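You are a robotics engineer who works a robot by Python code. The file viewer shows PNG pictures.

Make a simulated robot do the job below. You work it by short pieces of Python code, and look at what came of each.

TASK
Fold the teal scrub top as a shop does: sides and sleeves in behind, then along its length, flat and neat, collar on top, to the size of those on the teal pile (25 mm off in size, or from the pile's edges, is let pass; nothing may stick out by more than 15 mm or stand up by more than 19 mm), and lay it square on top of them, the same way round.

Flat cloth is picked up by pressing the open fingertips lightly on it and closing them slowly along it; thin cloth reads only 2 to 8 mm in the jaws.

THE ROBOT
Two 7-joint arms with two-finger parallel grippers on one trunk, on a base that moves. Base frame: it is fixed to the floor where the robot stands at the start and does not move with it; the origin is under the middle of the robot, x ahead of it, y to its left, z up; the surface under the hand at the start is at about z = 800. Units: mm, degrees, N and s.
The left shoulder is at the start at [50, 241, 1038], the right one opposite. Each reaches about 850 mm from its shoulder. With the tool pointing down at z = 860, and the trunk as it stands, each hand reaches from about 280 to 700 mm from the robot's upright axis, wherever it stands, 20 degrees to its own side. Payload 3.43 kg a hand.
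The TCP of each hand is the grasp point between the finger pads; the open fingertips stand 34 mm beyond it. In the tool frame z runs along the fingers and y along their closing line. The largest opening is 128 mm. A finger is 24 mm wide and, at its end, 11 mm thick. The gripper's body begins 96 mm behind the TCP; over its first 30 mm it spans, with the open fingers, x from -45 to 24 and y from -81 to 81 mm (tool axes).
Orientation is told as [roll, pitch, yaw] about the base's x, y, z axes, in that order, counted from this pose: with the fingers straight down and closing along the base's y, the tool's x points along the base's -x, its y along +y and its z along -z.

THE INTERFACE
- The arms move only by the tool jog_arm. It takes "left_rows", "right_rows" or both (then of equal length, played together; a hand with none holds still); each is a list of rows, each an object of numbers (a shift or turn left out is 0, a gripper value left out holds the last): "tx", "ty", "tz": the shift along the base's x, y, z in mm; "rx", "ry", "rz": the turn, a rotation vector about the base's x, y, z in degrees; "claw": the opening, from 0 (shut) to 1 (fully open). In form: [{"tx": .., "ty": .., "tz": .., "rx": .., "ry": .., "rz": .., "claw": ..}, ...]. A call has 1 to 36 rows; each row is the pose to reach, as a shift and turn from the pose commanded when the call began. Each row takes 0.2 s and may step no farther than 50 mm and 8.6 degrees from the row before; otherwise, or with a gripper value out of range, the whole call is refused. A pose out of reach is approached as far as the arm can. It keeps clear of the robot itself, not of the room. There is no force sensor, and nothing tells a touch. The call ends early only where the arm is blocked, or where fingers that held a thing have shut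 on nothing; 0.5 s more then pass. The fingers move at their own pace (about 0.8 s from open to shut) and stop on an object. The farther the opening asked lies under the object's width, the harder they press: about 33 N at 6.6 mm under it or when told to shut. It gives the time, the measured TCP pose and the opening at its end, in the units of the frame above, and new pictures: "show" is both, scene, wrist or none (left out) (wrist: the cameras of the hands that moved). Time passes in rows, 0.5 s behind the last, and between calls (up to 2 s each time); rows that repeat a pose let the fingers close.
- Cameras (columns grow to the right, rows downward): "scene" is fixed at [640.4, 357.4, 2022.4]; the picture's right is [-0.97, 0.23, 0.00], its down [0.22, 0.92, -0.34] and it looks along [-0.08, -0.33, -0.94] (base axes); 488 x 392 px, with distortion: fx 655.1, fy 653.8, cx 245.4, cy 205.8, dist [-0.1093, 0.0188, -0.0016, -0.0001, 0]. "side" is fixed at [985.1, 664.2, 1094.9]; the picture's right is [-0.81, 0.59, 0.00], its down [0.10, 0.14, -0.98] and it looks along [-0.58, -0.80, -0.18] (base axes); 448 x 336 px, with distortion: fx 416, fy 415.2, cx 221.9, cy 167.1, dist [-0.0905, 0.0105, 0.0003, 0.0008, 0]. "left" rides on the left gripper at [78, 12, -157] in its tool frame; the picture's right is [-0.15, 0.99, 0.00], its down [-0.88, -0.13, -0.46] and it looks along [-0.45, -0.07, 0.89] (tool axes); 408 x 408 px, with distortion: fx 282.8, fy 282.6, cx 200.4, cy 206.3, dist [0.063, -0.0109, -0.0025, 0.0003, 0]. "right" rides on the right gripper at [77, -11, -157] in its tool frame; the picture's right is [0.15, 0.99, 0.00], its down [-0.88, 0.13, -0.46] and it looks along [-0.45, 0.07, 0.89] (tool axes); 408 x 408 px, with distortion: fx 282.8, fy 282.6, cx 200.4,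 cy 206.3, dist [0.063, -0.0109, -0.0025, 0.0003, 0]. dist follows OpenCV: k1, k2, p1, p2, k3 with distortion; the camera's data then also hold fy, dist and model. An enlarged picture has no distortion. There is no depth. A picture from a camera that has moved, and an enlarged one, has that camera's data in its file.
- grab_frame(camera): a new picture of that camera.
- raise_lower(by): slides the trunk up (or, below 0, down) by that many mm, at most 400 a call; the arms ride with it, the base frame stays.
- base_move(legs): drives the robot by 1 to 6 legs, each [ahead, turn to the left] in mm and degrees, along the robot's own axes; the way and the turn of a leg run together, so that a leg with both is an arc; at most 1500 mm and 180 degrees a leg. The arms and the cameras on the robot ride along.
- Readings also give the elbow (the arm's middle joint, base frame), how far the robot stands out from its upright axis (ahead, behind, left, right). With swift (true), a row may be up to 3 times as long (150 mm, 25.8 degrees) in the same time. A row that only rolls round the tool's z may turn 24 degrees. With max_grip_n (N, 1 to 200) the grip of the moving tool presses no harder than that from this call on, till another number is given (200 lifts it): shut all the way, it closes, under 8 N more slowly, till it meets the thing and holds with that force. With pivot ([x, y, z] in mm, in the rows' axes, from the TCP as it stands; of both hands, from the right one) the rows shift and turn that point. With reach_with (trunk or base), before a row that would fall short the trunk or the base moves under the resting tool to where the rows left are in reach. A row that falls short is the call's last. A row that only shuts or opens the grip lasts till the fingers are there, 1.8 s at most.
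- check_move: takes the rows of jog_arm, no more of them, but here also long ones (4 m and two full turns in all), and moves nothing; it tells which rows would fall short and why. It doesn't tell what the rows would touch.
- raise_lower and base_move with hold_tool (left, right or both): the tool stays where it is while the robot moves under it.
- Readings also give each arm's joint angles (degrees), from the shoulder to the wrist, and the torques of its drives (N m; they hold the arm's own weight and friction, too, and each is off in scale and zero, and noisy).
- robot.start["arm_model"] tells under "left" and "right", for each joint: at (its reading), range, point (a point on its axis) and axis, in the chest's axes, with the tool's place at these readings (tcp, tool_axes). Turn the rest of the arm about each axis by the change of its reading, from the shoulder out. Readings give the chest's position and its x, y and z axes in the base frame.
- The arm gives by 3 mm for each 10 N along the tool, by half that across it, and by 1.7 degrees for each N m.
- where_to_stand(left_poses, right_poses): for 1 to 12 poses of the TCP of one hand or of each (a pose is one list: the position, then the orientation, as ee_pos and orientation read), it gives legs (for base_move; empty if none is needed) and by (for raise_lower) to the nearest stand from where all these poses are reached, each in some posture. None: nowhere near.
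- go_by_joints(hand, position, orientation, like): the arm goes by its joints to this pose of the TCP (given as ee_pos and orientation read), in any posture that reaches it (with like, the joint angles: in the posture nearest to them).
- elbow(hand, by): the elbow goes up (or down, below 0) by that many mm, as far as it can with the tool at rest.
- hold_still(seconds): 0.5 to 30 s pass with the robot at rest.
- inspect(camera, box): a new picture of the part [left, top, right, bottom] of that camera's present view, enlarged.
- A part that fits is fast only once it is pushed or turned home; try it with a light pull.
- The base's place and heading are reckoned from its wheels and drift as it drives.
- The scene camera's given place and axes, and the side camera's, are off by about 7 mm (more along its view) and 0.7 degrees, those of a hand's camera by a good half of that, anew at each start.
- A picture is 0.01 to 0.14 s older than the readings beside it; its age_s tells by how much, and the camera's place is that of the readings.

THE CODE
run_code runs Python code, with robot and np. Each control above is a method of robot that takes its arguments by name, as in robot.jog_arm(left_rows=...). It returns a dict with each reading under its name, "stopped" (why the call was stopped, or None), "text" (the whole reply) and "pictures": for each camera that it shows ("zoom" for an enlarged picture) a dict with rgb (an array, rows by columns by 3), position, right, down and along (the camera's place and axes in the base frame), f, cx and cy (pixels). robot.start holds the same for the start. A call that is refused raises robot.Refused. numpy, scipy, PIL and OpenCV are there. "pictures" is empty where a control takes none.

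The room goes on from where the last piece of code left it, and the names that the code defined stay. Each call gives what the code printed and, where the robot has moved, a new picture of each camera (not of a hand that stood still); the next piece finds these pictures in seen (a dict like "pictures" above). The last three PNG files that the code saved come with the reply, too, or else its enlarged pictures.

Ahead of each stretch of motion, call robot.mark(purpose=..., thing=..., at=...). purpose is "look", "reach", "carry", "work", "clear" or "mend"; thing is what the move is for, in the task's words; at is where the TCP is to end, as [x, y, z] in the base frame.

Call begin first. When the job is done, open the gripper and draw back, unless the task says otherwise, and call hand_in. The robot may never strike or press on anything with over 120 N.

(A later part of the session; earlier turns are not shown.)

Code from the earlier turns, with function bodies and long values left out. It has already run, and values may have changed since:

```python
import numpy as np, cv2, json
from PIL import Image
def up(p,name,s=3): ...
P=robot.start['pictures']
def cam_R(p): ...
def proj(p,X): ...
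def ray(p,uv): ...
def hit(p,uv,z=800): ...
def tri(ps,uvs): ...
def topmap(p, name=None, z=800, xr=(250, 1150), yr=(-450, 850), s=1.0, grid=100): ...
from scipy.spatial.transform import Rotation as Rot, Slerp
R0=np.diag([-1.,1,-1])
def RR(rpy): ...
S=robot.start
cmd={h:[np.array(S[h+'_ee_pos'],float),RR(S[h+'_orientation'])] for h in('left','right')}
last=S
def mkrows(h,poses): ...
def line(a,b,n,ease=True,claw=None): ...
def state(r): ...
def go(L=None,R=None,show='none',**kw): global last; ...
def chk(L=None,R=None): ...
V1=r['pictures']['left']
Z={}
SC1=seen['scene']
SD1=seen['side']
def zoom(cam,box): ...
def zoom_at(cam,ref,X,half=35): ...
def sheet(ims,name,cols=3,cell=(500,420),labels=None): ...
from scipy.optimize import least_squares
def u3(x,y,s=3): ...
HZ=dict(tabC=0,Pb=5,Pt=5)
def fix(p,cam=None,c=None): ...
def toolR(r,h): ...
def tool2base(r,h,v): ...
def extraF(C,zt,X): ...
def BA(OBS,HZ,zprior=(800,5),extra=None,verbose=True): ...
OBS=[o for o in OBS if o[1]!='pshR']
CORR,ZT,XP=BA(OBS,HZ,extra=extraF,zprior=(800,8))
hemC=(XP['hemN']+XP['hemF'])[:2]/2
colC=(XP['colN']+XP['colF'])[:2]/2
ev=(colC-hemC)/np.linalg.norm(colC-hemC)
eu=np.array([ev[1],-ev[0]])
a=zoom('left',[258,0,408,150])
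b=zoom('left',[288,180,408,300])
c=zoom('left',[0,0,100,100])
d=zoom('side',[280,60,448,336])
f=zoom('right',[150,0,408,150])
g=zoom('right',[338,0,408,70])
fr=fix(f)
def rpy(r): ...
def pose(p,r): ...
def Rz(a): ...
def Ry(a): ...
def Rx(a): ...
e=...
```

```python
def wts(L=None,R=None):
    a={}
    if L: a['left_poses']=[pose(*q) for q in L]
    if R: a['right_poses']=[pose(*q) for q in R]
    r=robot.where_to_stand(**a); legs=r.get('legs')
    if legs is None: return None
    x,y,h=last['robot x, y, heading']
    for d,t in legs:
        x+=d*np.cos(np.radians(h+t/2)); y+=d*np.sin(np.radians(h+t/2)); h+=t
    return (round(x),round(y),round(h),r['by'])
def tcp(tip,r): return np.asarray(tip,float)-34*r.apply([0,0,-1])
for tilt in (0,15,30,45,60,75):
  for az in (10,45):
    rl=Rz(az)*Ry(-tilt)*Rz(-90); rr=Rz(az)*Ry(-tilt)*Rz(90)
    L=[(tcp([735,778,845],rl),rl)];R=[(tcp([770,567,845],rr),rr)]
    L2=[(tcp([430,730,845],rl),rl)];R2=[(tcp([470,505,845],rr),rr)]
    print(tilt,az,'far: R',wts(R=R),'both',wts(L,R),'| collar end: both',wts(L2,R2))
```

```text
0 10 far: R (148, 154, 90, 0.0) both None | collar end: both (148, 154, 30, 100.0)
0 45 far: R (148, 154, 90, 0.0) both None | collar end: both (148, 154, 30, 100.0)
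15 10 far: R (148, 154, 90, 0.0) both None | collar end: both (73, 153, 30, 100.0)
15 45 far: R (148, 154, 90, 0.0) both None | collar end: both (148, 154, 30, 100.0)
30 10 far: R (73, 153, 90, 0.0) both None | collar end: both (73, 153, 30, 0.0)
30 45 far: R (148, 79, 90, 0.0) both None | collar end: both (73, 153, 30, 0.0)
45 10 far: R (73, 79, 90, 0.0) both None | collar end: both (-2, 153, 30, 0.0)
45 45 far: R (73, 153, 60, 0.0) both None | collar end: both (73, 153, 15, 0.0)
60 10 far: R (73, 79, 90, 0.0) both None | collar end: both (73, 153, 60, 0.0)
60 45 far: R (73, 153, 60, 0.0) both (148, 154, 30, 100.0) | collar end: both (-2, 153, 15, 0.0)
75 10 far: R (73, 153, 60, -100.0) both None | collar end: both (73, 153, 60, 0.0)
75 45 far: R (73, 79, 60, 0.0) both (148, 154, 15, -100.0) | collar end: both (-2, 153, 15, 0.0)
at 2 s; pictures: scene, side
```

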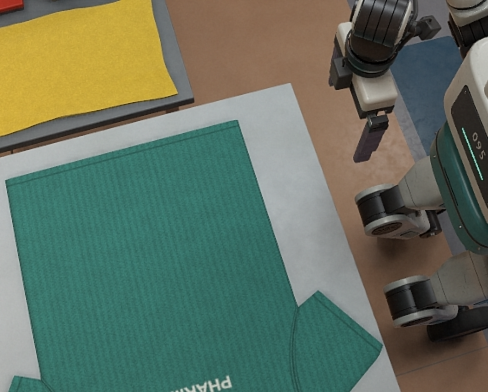

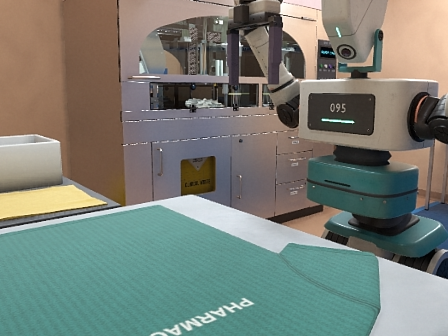

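```python
# hand camera model in the tool frame
CM={}
for h,p in(('left',P['left']),('right',P['right'])):
    T=toolR(S,h); CM[h]=((np.array(p['position'])-S[h+'_ee_pos'])@T,cam_R(p)@T,p)
def camat(h,pos,r):
    T=r.as_matrix()@R0; o,R,p=CM[h]; q=dict(p); q['position']=np.asarray(pos)+T@o; q['right'],q['down'],q['along']=R@T.T; q['cam']=h; return q
maskR=np.ones((408,408),np.uint8)
cv2.fillPoly(maskR,[np.array([(0,215),(100,145),(116,150),(116,192),(58,268),(338,298),(285,205),(294,173),(408,245),(408,408),(0,408)])],0)
Rf=Rz(-87.3); best=[]
for az in range(60,140,10):
  for t in range(20,80,5):
    for yw in range(-90,30,15):
        r=Rz(az)*Ry(-t)*Rz(-az+yw); c=camat('right',[520,-130,1080],r)
        uv=proj(c,np.array([[120,480,z] for z in(700,900,1100,1250)]))
        ok=all(5<u<403 and 5<v<403 and maskR[int(v),int(u)] for u,v in uv)
        if ok: best.append((np.degrees((r*cmd['right'][1].inv()).magnitude()+(Rf*r.inv()).magnitude()).round(),az,t,yw,uv.round().tolist()))
best.sort(); 
for b in best[:8]: print(b)
```

```text
(np.float64(177.0), 130, 70, 0, [[186.0, 131.0], [238.0, 102.0], [306.0, 63.0], [374.0, 25.0]])
(np.float64(185.0), 120, 75, 0, [[143.0, 98.0], [200.0, 73.0], [270.0, 42.0], [334.0, 13.0]])
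(np.float64(185.0), 130, 75, 0, [[168.0, 143.0], [219.0, 114.0], [282.0, 77.0], [343.0, 42.0]])
(np.float64(189.0), 110, 70, 15, [[163.0, 19.0], [233.0, 21.0], [315.0, 22.0], [387.0, 22.0]])
(np.float64(189.0), 120, 70, 15, [[164.0, 78.0], [227.0, 71.0], [302.0, 61.0], [370.0, 52.0]])
(np.float64(189.0), 130, 70, 15, [[176.0, 126.0], [233.0, 112.0], [304.0, 94.0], [370.0, 77.0]])
(np.float64(196.0), 110, 75, 15, [[137.0, 16.0], [208.0, 20.0], [288.0, 22.0], [355.0, 23.0]])
(np.float64(196.0), 120, 75, 15, [[141.0, 81.0], [204.0, 74.0], [276.0, 65.0], [339.0, 56.0]])
at 2 s; pictures: none, as the robot has not moved
```

```python
AM=S['arm_model']
def FK(h,q):
    m=AM[h]; R=np.eye(3); t=np.zeros(3); pts=[];ax=[]
    for i in range(7):
        a=np.array(m['axis'][i]); a/=np.linalg.norm(a); p=np.array(m['point'][i])
        pts.append(R@p+t); ax.append(R@a)
        Ri=Rot.from_rotvec(a*np.radians(q[i]-m['at'][i])).as_matrix()
        t=t+R@(p-Ri@p); R=R@Ri
    return R@np.array(m['tcp'])+t, R@np.array(m['tool_axes']).T, np.array(pts), np.array(ax)
def IK(h,pos,r,q0,base=(0,0,0,1038),w=0.02):
    Rb=Rz(base[2]).as_matrix(); o=np.array([base[0],base[1],base[3]])
    pt=Rb.T@(np.asarray(pos)-o); Rt=Rb.T@r.as_matrix()@R0; lim=np.array(AM[h]['range'],float)
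    q0=np.clip(q0,lim[:,0]+1,lim[:,1]-1)
    def f(q):
        p,R,_,_=FK(h,q); return np.r_[p-pt,200*Rot.from_matrix(R@Rt.T).as_rotvec(),w*(q-q0)]
    def J(q):
        p,R,P_,A=FK(h,q); return np.vstack([np.cross(A,p-P_).T*np.pi/180,200*A.T*np.pi/180,w*np.eye(7)])
    s=least_squares(f,q0,jac=J,bounds=(lim[:,0]+.5,lim[:,1]-.5),max_nfev=60)
    return s.x,np.linalg.norm(s.fun[:6]),Rb@FK(h,s.x)[2][3]+o
def trace(h,poses,q0=None,base=(0,0,0,1038),every=3):
    q=np.array(last[h+'_joint angles']) if q0 is None else q0
    for i,p in enumerate(poses):
        q,e,el=IK(h,p[0],p[1],q,base)
        if i%every==0 or i==len(poses)-1 or e>2: print(h[0],i,np.round(p[0]),'err %.1f'%e,'q',q.round().astype(int).tolist(),'elb',el.round())
    return q
print(FK('left',last['left_joint angles'])[0])
YAW=np.degrees(np.arctan2(eu[1],eu[0]))
def W(u,v,h): return np.r_[hemC+u*eu+v*ev,ZT+h]
def Rt(t): return Rz(YAW)*Ry(-t)*Rz(-90)
def PP(u,v,h,t): r=Rt(t); return (tcp(W(u,v,h),r),r)
vL,vR=652,16
keys=[(-136,60,0),(-136,0,0),(-200,250,25),(-280,510,45),(-30,250,45),(-290,16,45)]
for h,v in(('left',vL),('right',vR)):
    ps=[cmd[h]]
    for u,hh,t in keys: ps+=line(ps[-1],PP(u,v,hh,t),3,ease=False)
    trace(h,ps)
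rlook=Rz(120)*Ry(-68)*Rz(-120); Rl=line(cmd['right'],([430,-70,1120],rlook),11)
chk(R=Rl); trace('right',Rl+line(Rl[-1],PP(-136,vR,60,0),15))
```

```text
[489.5235697  560.46202976  61.43580139]
l 0 [ 490.  560. 1100.] err 0.0 q [138, 42, -130, 40, 100, -109, -15] elb [ 222.  438. 1207.]
l 3 [583. 389. 891.] err 0.0 q [112, 40, -118, 55, 112, -89, -77] elb [ 284.  426. 1124.]
l 6 [583. 389. 831.] err 0.0 q [107, 41, -119, 58, 111, -82, -75] elb [ 287.  432. 1101.]
l 9 [ 504.  385. 1078.] err 0.0 q [141, 61, -111, 91, 101, -92, -60] elb [ 162.  502. 1164.]
l 12 [ 415.  381. 1331.] err 0.0 q [163, 50, -100, 72, 102, -107, -66] elb [ 117.  465. 1243.]
l 15 [ 665.  393. 1071.] err 0.0 q [127, 51, -111, 74, 91, -63, -64] elb [ 221.  471. 1158.]
l 18 [405. 380. 837.] err 0.0 q [118, 107, -123, 143, 48, -60, -41] elb [ -9. 543. 994.]
r 0 [ 366.  -71. 1142.] err 0.0 q [154, 15, -115, 80, -30, 100, -125] elb [ 192. -306. 1307.]
r 3 [ 613. -247.  891.] err 0.0 q [119, 15, -146, 50, -37, 78, -78] elb [ 322. -310. 1172.]
r 6 [ 613. -247.  831.] err 0.0 q [115, 16, -146, 53, -39, 71, -77] elb [ 331. -315. 1148.]
r 9 [ 534. -250. 1078.] err 0.0 q [158, 31, -146, 90, -49, 66, -61] elb [ 166. -389. 1285.]
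r 12 [ 445. -254. 1331.] err 0.0 q [169, 35, -118, 73, -60, 91, -60] elb [ 107. -405. 1296.]
r 15 [ 694. -243. 1071.] err 0.0 q [133, 30, -127, 72, -76, 52, -55] elb [ 259. -384. 1218.]
r 18 [ 435. -255.  837.] err 6.1 q [129, 68, -141, 143, -140, 60, -2] elb [ 161. -523. 1108.]
every row is in reach
r 0 [ 370.  -71. 1141.] err 0.0 q [152, 17, -115, 79, -29, 99, -125] elb [ 198. -315. 1301.]
r 3 [ 388.  -71. 1135.] err 0.0 q [144, 24, -114, 77, -22, 96, -129] elb [ 227. -352. 1268.]
r 6 [ 409.  -70. 1127.] err 0.0 q [132, 31, -112, 74, -12, 92, -135] elb [ 257. -387. 1218.]
r 9 [ 426.  -70. 1121.] err 0.0 q [122, 35, -109, 72, -2, 90, -140] elb [ 278. -405. 1172.]
r 12 [ 447.  -86. 1099.] err 0.0 q [122, 38, -112, 73, -4, 87, -137] elb [ 272. -416. 1167.]
r 15 [ 484. -122. 1052.] err 0.0 q [127, 39, -121, 74, -12, 82, -125] elb [ 258. -422. 1181.]
r 18 [ 529. -166.  996.] err 0.0 q [131, 35, -132, 73, -22, 76, -109] elb [ 259. -405. 1200.]
r 21 [ 572. -208.  942.] err 0.0 q [129, 25, -142, 66, -29, 73, -93] elb [ 281. -361. 1207.]
r 24 [ 605. -240.  900.] err 0.0 q [122, 17, -146, 54, -35, 77, -81] elb [ 314. -319. 1183.]
r 25 [ 613. -247.  891.] err 0.0 q [119, 15, -146, 50, -37, 78, -78] elb [ 322. -310. 1172.]
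at 2 s; pictures: scene, side
```

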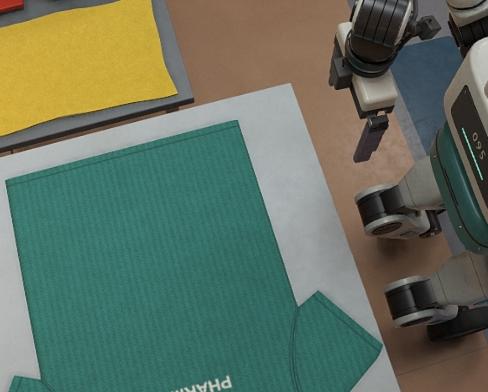

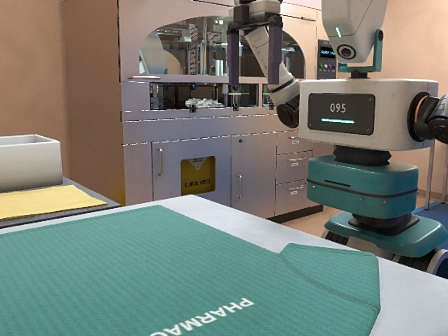

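```python
robot.mark(purpose='look',thing='cabinet and wall beside the teal pile',at=[430,-70,1120])
r=go(R=Rl,show='wrist'); V2=r['pictures']['right']; V2['cam']='right'
im=cv2.resize(V2['rgb'],None,fx=3,fy=3,interpolation=cv2.INTER_CUBIC)
for z in range(400,1700,100):
    u,v=proj(fix(V2),[120,485,z]); 
    if 0<u<408 and 0<v<408: cv2.circle(im,(int(3*u),int(3*v)),3,(255,0,0),-1); cv2.putText(im,str(z),(int(3*u),int(3*v)-5),0,0.5,(255,0,0),1)
Image.fromarray(im).save('a.png')
```

```text
left [489.7, 560.3, 1100.2] [14.7, 0.1, -0.2] open 128.2 | cmd [ 490.  560. 1100.] | q [137.4, 42.1, -130.5, 40.0, 100.2, -109.1, -15.1] tq [11.74, -7.98, 3.55, -3.44, -0.35, -0.19, -0.03]
right [430.5, -70.2, 1119.8] [65.0, 27.8, 17.7] open 128.2 | cmd [ 430.  -70. 1120.] | q [119.0, 35.9, -107.5, 71.4, -0.3, 89.7, -141.5] tq [10.4, -2.12, 5.4, -1.24, 1.24, -0.33, -0.02]
t 5.0 stopped None chest [-0.1, 0.1, 1039.0] base [-1.9, 3.4, 0.1]
at 5 s; pictures: scene, right, side, a.png
```

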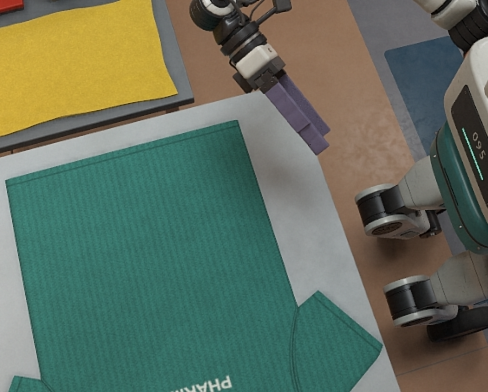

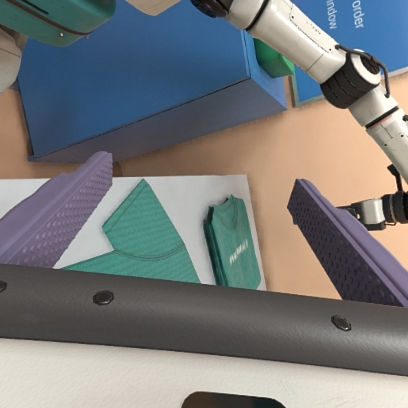

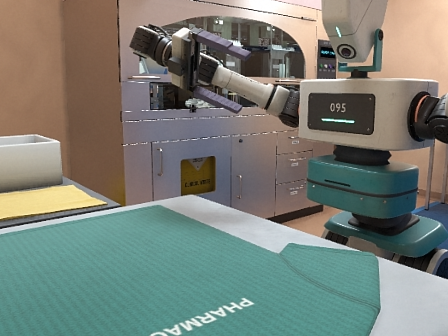

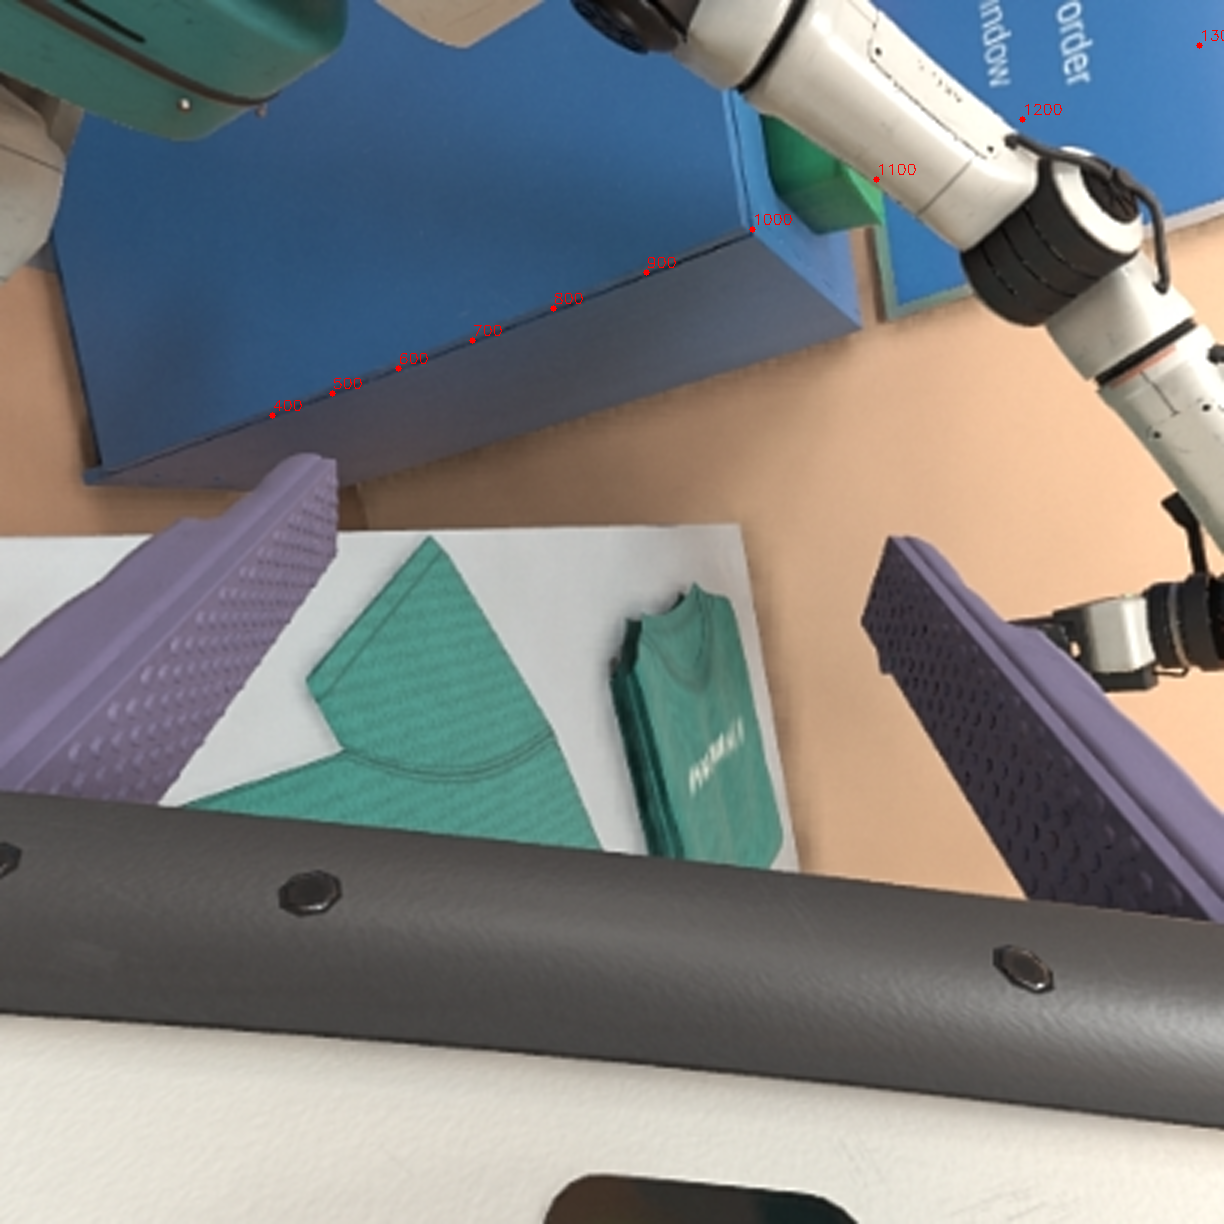

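```python
ZB=zoom('right',[215,15,315,115]); ZP1=zoom('right',[190,185,260,255]); ZP2=zoom('right',[195,225,275,305]); ZQ=zoom('right',[90,165,200,275])
sheet([cv2.resize(q['rgb'],None,fx=2,fy=2,interpolation=cv2.INTER_CUBIC) for q in(ZB,ZP1,ZP2,ZQ)],'a.png',cols=2,cell=(816,816))
```

```text
at 5 s; pictures: a.png
```

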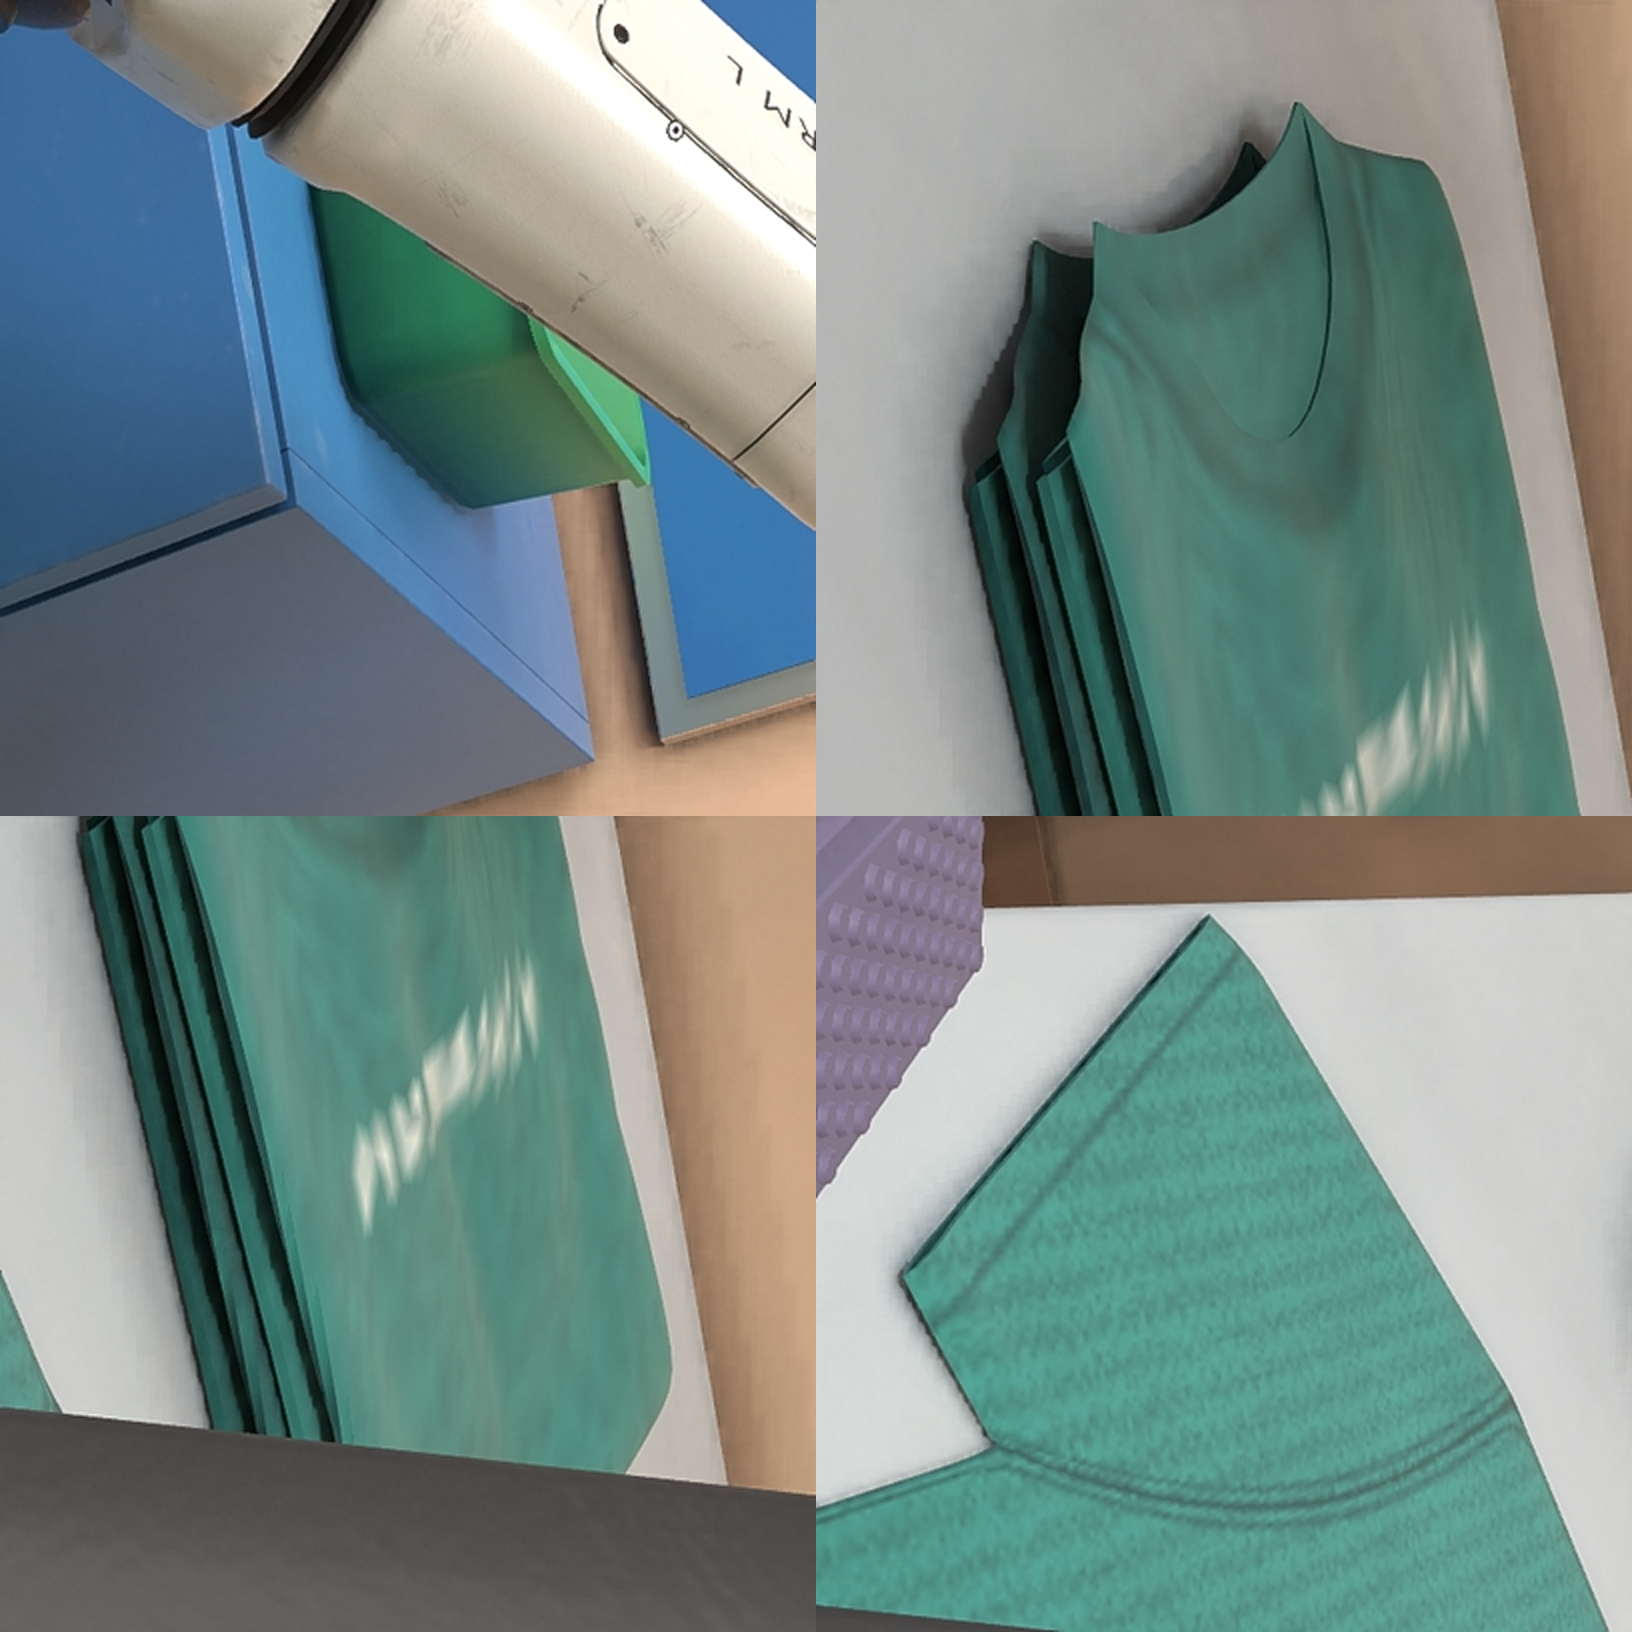

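```python
OBS+=[(ZQ,'slvHi',u3(1210-816,914-816,2)),(ZQ,'slvLo',u3(902-816,1277-816,2)),(ZQ,'pitN',u3(996-816,1447-816,2)),(ZQ,'shN',u3(1517-816,1402-816,2)),
(ZP1,'ptipR',u3(1096-816,221,2)),(ZP1,'ptipL',u3(1298-816,101,2)),(Z['a'],'ptipR',u3(277,311,2)),(Z['b'],'ptipL',u3(991-816,121,2)),
(ZP1,'pshR',u3(1069-816,438,2)),(Z['a'],'pshR',u3(92,582,2)),(ZP1,'pshL',u3(1426-816,162,2)),(Z['b'],'pshL',u3(1287-816,189,2)),
(ZP2,'ptxt',u3(366,1230-816,2)),(Z['c'],'ptxt',u3(556,968-816,2)),(ZP2,'pbotL',u3(672,1385-816,2)),(Z['d'],'pbotL',u3(1425-816,1258-816,2))]
for k in('ptipR','ptipL','pshR','pshL','ptxt','pbotL'): HZ[k]=None
CORR,ZT,XP=BA(OBS,HZ,extra=extraF,zprior=(800,8))
hemC=(XP['hemN']+XP['hemF'])[:2]/2; colC=(XP['colN']+XP['colF'])[:2]/2
ev=(colC-hemC)/np.linalg.norm(colC-hemC); eu=np.array([ev[1],-ev[0]]); YAW=np.degrees(np.arctan2(eu[1],eu[0])); print(hemC,ev,YAW)
fb=fix(ZB)
for nm,uv in dict(cabFront=(297,505),cabBack=(594,760),binA=(350,400),binB=(470,508),binC=(310,185)).items(): print(nm,hit(fb,u3(*uv,2),1000).round())
for z in(1040,1060,1080,1100,1120): print(z,hit(fb,u3(647,486,2),z).round(),hit(fb,u3(535,345,2),z).round())
print('botR',hit(fix(Z['c']),u3(610,1426-816,2),835).round(1))
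topmap(fix(V1),'a.png',z=836,xr=(350,850),yr=(430,860),s=2.5,grid=50);
```

```text
cost 38.3900928252022 table z 798.0 0.9
scene [ 0.68 -0.13 -6.9  -0.35 -0.27 -0.08]
side [ 0.54  1.29  0.47  0.3   0.05 -0.26]
left [ 2.21 -3.22 14.38  0.45 -0.39 -0.39]
right [-2.37  1.    2.49 -0.13  0.19 -0.32]
Pb [637.4 241.3 802. ] [0.9 0.9 1.2]
Pt [637.3 263.4 802.3] [0.9 0.9 1.1]
colF [794.4 451.3 799.3] [1.3 1.3 1.2]
colN [638.1 444.5 800. ] [1.3 1.2 1.5]
hemF [ 997.1 -244.   800. ] [2.1 2.1 1.5]
hemN [ 500.1 -266.1  800.1] [1.2 1.6 1.4]
pbotL [728.8 806.1 829.6] [1.6 1.9 1.8]
pitF [979.5 170.7 800. ] [1.9 1.5 1.5]
pitN [480.4 147.7 800.1] [0.7 0.8 1. ]
pshL [414.4 749.8 829. ] [0.9 1.5 2. ]
pshR [468.  482.6 830.1] [0.8 0.9 1.3]
ptipL [390.9 682.5 818.1] [0.9 1.2 1.8]
ptipR [419.1 537.7 818.9] [0.8 0.9 1.5]
ptxt [611.2 557.8 833.4] [1.  1.1 1.4]
shN [510.  378.7 799.9] [0.7 1.  0.9]
slvHi [345.3 256.2 801.1] [0.7 1.  1.1]
slvLo [435.6 125.3 801.2] [0.6 0.7 1. ]
slvLoF [1026.2  151.6  800. ] [2.1 1.5 1.5]
tabC [ 369.4 -329.3  798.1] [0.9 1.3 1.4]
max res 3.5
[ 748.58465374 -255.03516568] [-0.04594766  0.99894385] 2.633534351727296
cabFront [ 122.  492. 1000.]
cabBack [ 102.  915. 1000.]
binA [  57.  576. 1000.]
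binB [  41.  737. 1000.]
binC [ -14.  569. 1000.]
1040 [ -19.  930. 1040.] [   3.  705. 1040.]
1060 [  37.  787. 1060.] [  57.  591. 1060.]
1080 [  94.  645. 1080.] [ 110.  476. 1080.]
1100 [ 150.  502. 1100.] [ 164.  361. 1100.]
1120 [ 206.  359. 1120.] [ 217.  246. 1120.]
botR [770.  540.9 835. ]
at 5 s; pictures: a.png
```

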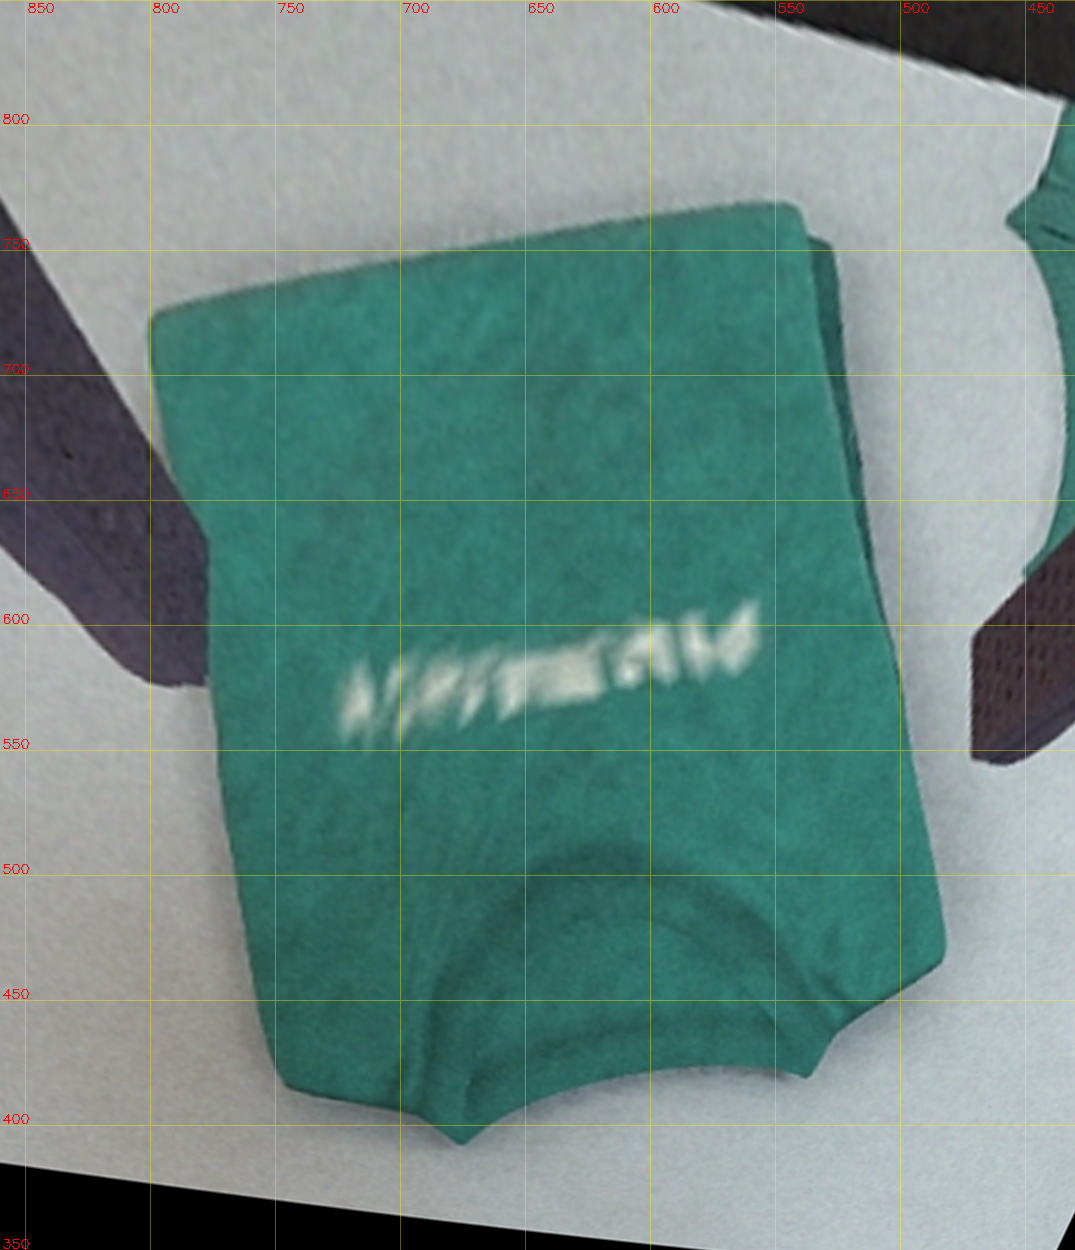

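```python
vL,vR=654,15; U0=-137
def claw(mm): return mm/128.2
def ramp(ps,c0,c1):
    n=len(ps); return [(p[0],p[1],c0+(c1-c0)*(i+1)/n) for i,p in enumerate(ps)]
def bez(a,c,b,n):
    out=[]; sl=Slerp([0,1],Rot.concatenate([a[1],b[1]]))
    for i in range(1,n+1):
        t=i/n; t=0.5*t+0.5*t*t*(3-2*t)
        out.append(((1-t)**2*np.asarray(a[0],float)+2*t*(1-t)*np.asarray(c,float)+t*t*np.asarray(b[0],float),sl(t),None))
    return out
gl=PP(U0,vL,35,0); gr=PP(U0,vR,35,0)
Lp=ramp(bez(cmd['left'],gl[0]+[-10,20,130],gl,18),1,claw(60)); Rp=ramp(bez(cmd['right'],gr[0]+[-30,20,130],gr,18),1,claw(60))
c=chk(Lp,Rp)
if 'every row' in c['text']:
    robot.mark(purpose='reach',thing='teal scrub top, near fold line at shoulder and hem',at=[float(v) for v in PP(U0,vL,0,0)[0]])
    r=go(Lp,Rp,show='wrist'); print(r['left_elbow'],r['right_elbow'])
    HL=r['pictures']['left'];HR=r['pictures']['right'];HL['cam']='left';HR['cam']='right'
    ims=[]
    for p,v in((HL,vL),(HR,vR)):
        im=cv2.resize(p['rgb'],None,fx=2,fy=2,interpolation=cv2.INTER_CUBIC)
        for du in(-30,0,30):
            for dv in(-12,12):
                a,b=proj(fix(p),W(U0+du,v+dv,4)); cv2.circle(im,(int(2*a+.5),int(2*b+.5)),3,(255,0,0),-1)
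        for uu,vv in((-78,705),(-210,646),(-249,0),(-150,0),(-100,0),(-50,0)):
            a,b=proj(fix(p),W(uu,vv,2)); cv2.circle(im,(int(2*a+.5),int(2*b+.5)),3,(255,255,0),-1)
        ims.append(im)
    Image.fromarray(np.hstack(ims)).save('a.png')
```

```text
every row is in reach
left [581.4, 392.1, 866.8] [-0.1, -0.2, -87.5] open 60.1 | cmd [581.7 392.  867. ] | q [109.7, 41.2, -117.3, 56.3, 110.3, -86.9, -76.5] tq [15.46, -2.45, 4.65, -2.9, -0.17, -0.15, 0.02]
right [610.8, -246.9, 867.5] [0.0, 0.2, -87.5] open 60.1 | cmd [ 611.  -246.3  867. ] | q [111.5, 22.1, -126.0, 52.7, -57.2, 81.8, -70.7] tq [12.18, -1.3, 4.08, -1.94, 0.05, -0.15, -0.14]
t 9.1 stopped None chest [0.1, -0.0, 1038.5] base [-1.9, 3.4, 0.1]
[284.0, 432.0, 1112.0] [327.0, -343.0, 1135.0]
at 9 s; pictures: scene, right, left, side, a.png
```

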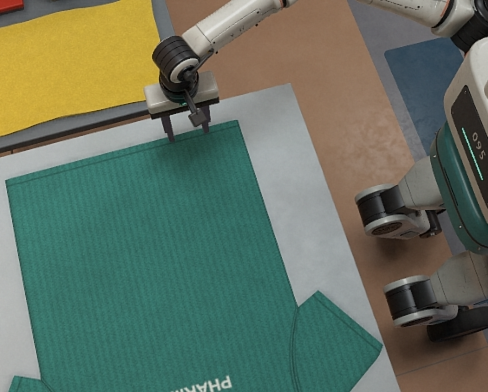

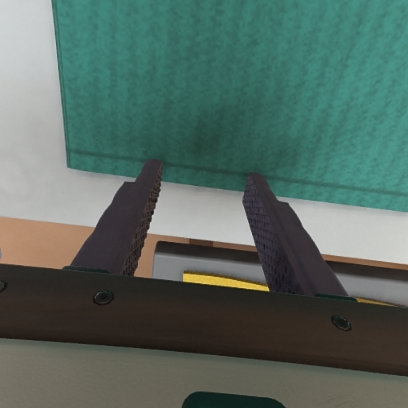

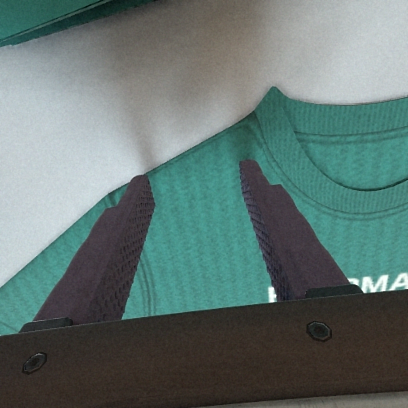

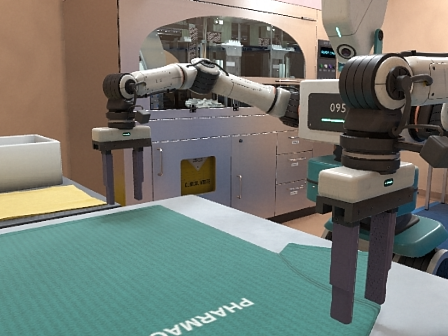

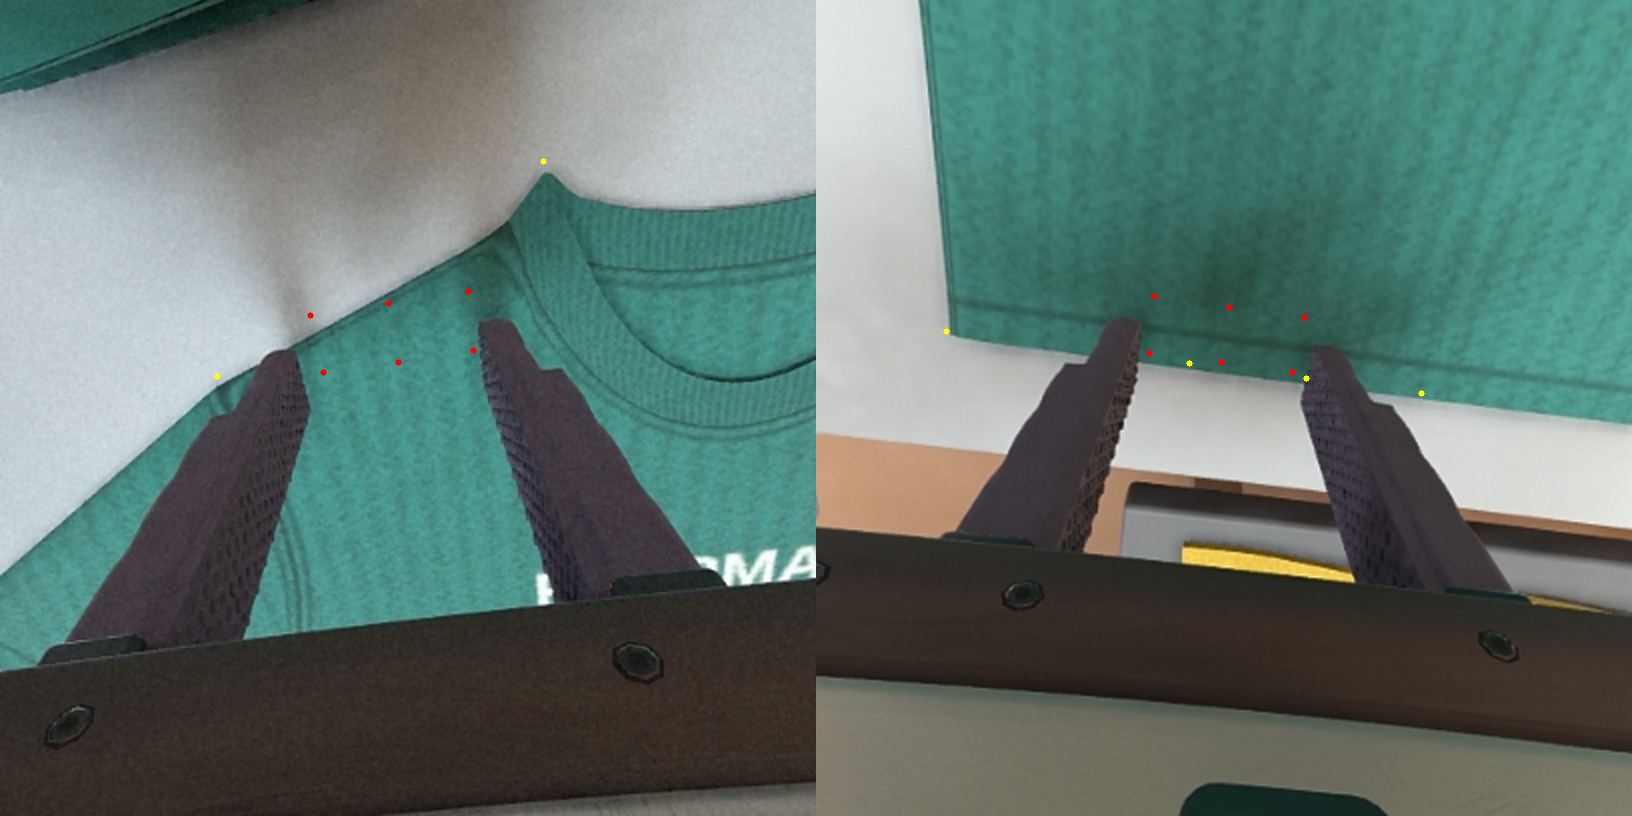

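```python
OBS+=[(HL,'colN',u3(547,171,2)),(HR,'hemN',u3(952-816,336,2)),(HL,'shN',u3(212,389,2))]
CORR,ZT,XP=BA(OBS,HZ,extra=extraF,zprior=(800,8))
hemC=(XP['hemN']+XP['hemF'])[:2]/2; colC=(XP['colN']+XP['colF'])[:2]/2
ev=(colC-hemC)/np.linalg.norm(colC-hemC); eu=np.array([ev[1],-ev[0]]); YAW=np.degrees(np.arctan2(eu[1],eu[0])); print(hemC,ev,YAW,np.linalg.norm(colC-hemC))
vL,vR=649,15
def path(h,keys,ns,cl=None):
    ps=[cmd[h]]
    for k,n in zip(keys,ns): ps+=line(ps[-1],k,n,ease=False,claw=cl)
    return ps[1:]
Lp=path('left',[PP(U0,vL,10,0),PP(U0,vL,1.5,0)],[2,3]); Rp=path('right',[PP(U0,vR,10,0),PP(U0,vR,1.5,0)],[2,3])
r=go(Lp,Rp)
```

```text
cost 54.70471706940306 table z 798.2 0.8
scene [ 1.2  -0.42 -6.6  -0.37 -0.24  0.02]
side [0.34 0.53 1.1  0.32 0.13 0.01]
left [ 3.23 -3.14 14.29  0.39 -0.12 -0.33]
right [-2.19  1.11  2.4  -0.17  0.25 -0.27]
Pb [636.7 240.3 802.3] [0.8 0.7 1. ]
Pt [636.6 262.5 802.6] [0.8 0.7 1. ]
colF [793.6 449.8 799. ] [1.2 0.9 1.2]
colN [639.  442.9 799.5] [0.7 0.6 1.4]
hemF [ 997.4 -244.1  800.2] [1.5 1.8 1.4]
hemN [ 500.9 -268.   799.5] [0.7 0.9 1.2]
pbotL [727.3 804.1 829.6] [1.3 1.6 1.6]
pitF [979.  170.6 800.2] [1.6 1.3 1.4]
pitN [480.  146.7 800.7] [0.5 0.6 0.8]
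pshL [413.8 748.8 828.5] [0.8 1.3 1.7]
pshR [467.4 481.6 830. ] [0.7 0.8 1.2]
ptipL [390.3 681.6 817.7] [0.8 1.  1.6]
ptipR [418.5 536.8 818.7] [0.7 0.8 1.3]
ptxt [610.4 556.9 833.4] [0.9 0.9 1.3]
shN [508.6 377.3 801.2] [0.5 0.6 0.7]
slvHi [345.  255.  801.5] [0.6 0.9 1. ]
slvLo [435.2 124.4 801.6] [0.5 0.6 0.8]
slvLoF [1025.7  151.5  800.2] [1.7 1.3 1.4]
tabC [ 369.7 -330.6  797.8] [0.7 1.  1.1]
max res 3.4
[ 749.16668117 -256.03560659] [-0.04675294  0.99890648] 2.679722718049546 703.1523801201873
left [582.1, 386.1, 836.2] [0.1, -0.1, -87.4] open 60.1 | cmd [582.  385.8 833.7] | q [106.5, 41.5, -116.8, 58.1, 108.9, -83.4, -74.8] tq [13.34, -1.89, 4.58, -2.81, -0.05, -0.12, 0.02]
right [611.5, -247.2, 836.8] [0.2, 0.3, -87.4] open 60.1 | cmd [ 611.6 -247.5  833.7] | q [108.6, 22.5, -126.2, 53.6, -58.4, 78.5, -70.3] tq [9.94, -1.24, 3.56, -1.59, -0.1, -0.26, -0.03]
t 10.4 stopped None chest [-0.7, -0.0, 1038.6] base [-1.9, 3.4, 0.1]
at 10 s; pictures: scene, right, left, side
```

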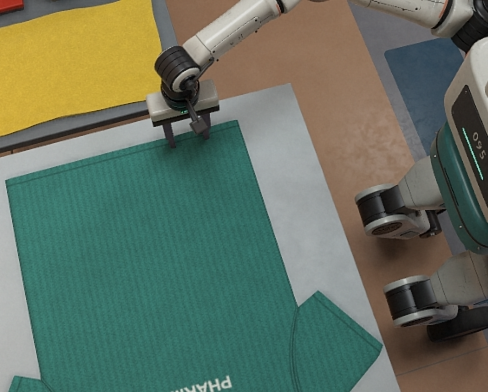

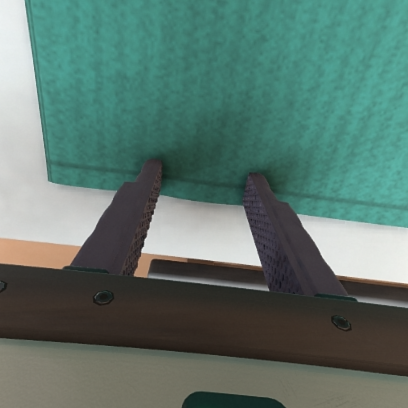

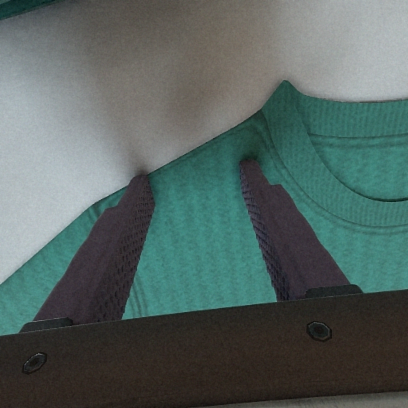

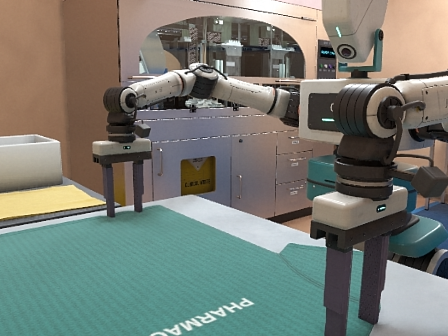

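```python
def hold(h,cl): return [(cmd[h][0],cmd[h][1],c) for c in cl]
cl=[claw(m) for m in(54,48,42,36,30,24,18,12,6,0,0)]
r=go(hold('left',cl),hold('right',cl))
def big(ps,name,s=2,cols=2):
    ims=[cv2.resize(p['rgb'],None,fx=s,fy=s,interpolation=cv2.INTER_CUBIC) for p in ps]
    sheet(ims,name,cols=cols,cell=(max(i.shape[1] for i in ims),max(i.shape[0] for i in ims)))
a=zoom('left',[120,90,280,250]); b=zoom('right',[120,90,280,250]); c=zoom_at('side',SD1,W(U0,vR,10),30); d=zoom_at('side',SD1,W(U0,vL,10),60)
big([a,b,c,d],'a.png')
```

```text
left [582.3, 385.4, 836.2] [0.0, -0.3, -87.6] open 6.5 | cmd [582.  385.8 833.7] | q [107.4, 41.0, -118.9, 57.8, 110.7, -82.8, -75.5] tq [12.41, -1.85, 3.37, -3.0, -0.2, -0.5, 0.03]
right [611.9, -247.0, 836.8] [0.3, -0.1, -87.1] open 6.1 | cmd [ 611.6 -247.5  833.7] | q [108.7, 22.4, -126.1, 53.7, -58.8, 78.5, -70.2] tq [10.34, -0.77, 2.99, -1.39, -0.1, -0.12, -0.07]
t 20.2 stopped None chest [-0.7, -0.1, 1037.7] base [-1.9, 3.4, 0.1]
at 20 s; pictures: scene, right, left, side, a.png
```

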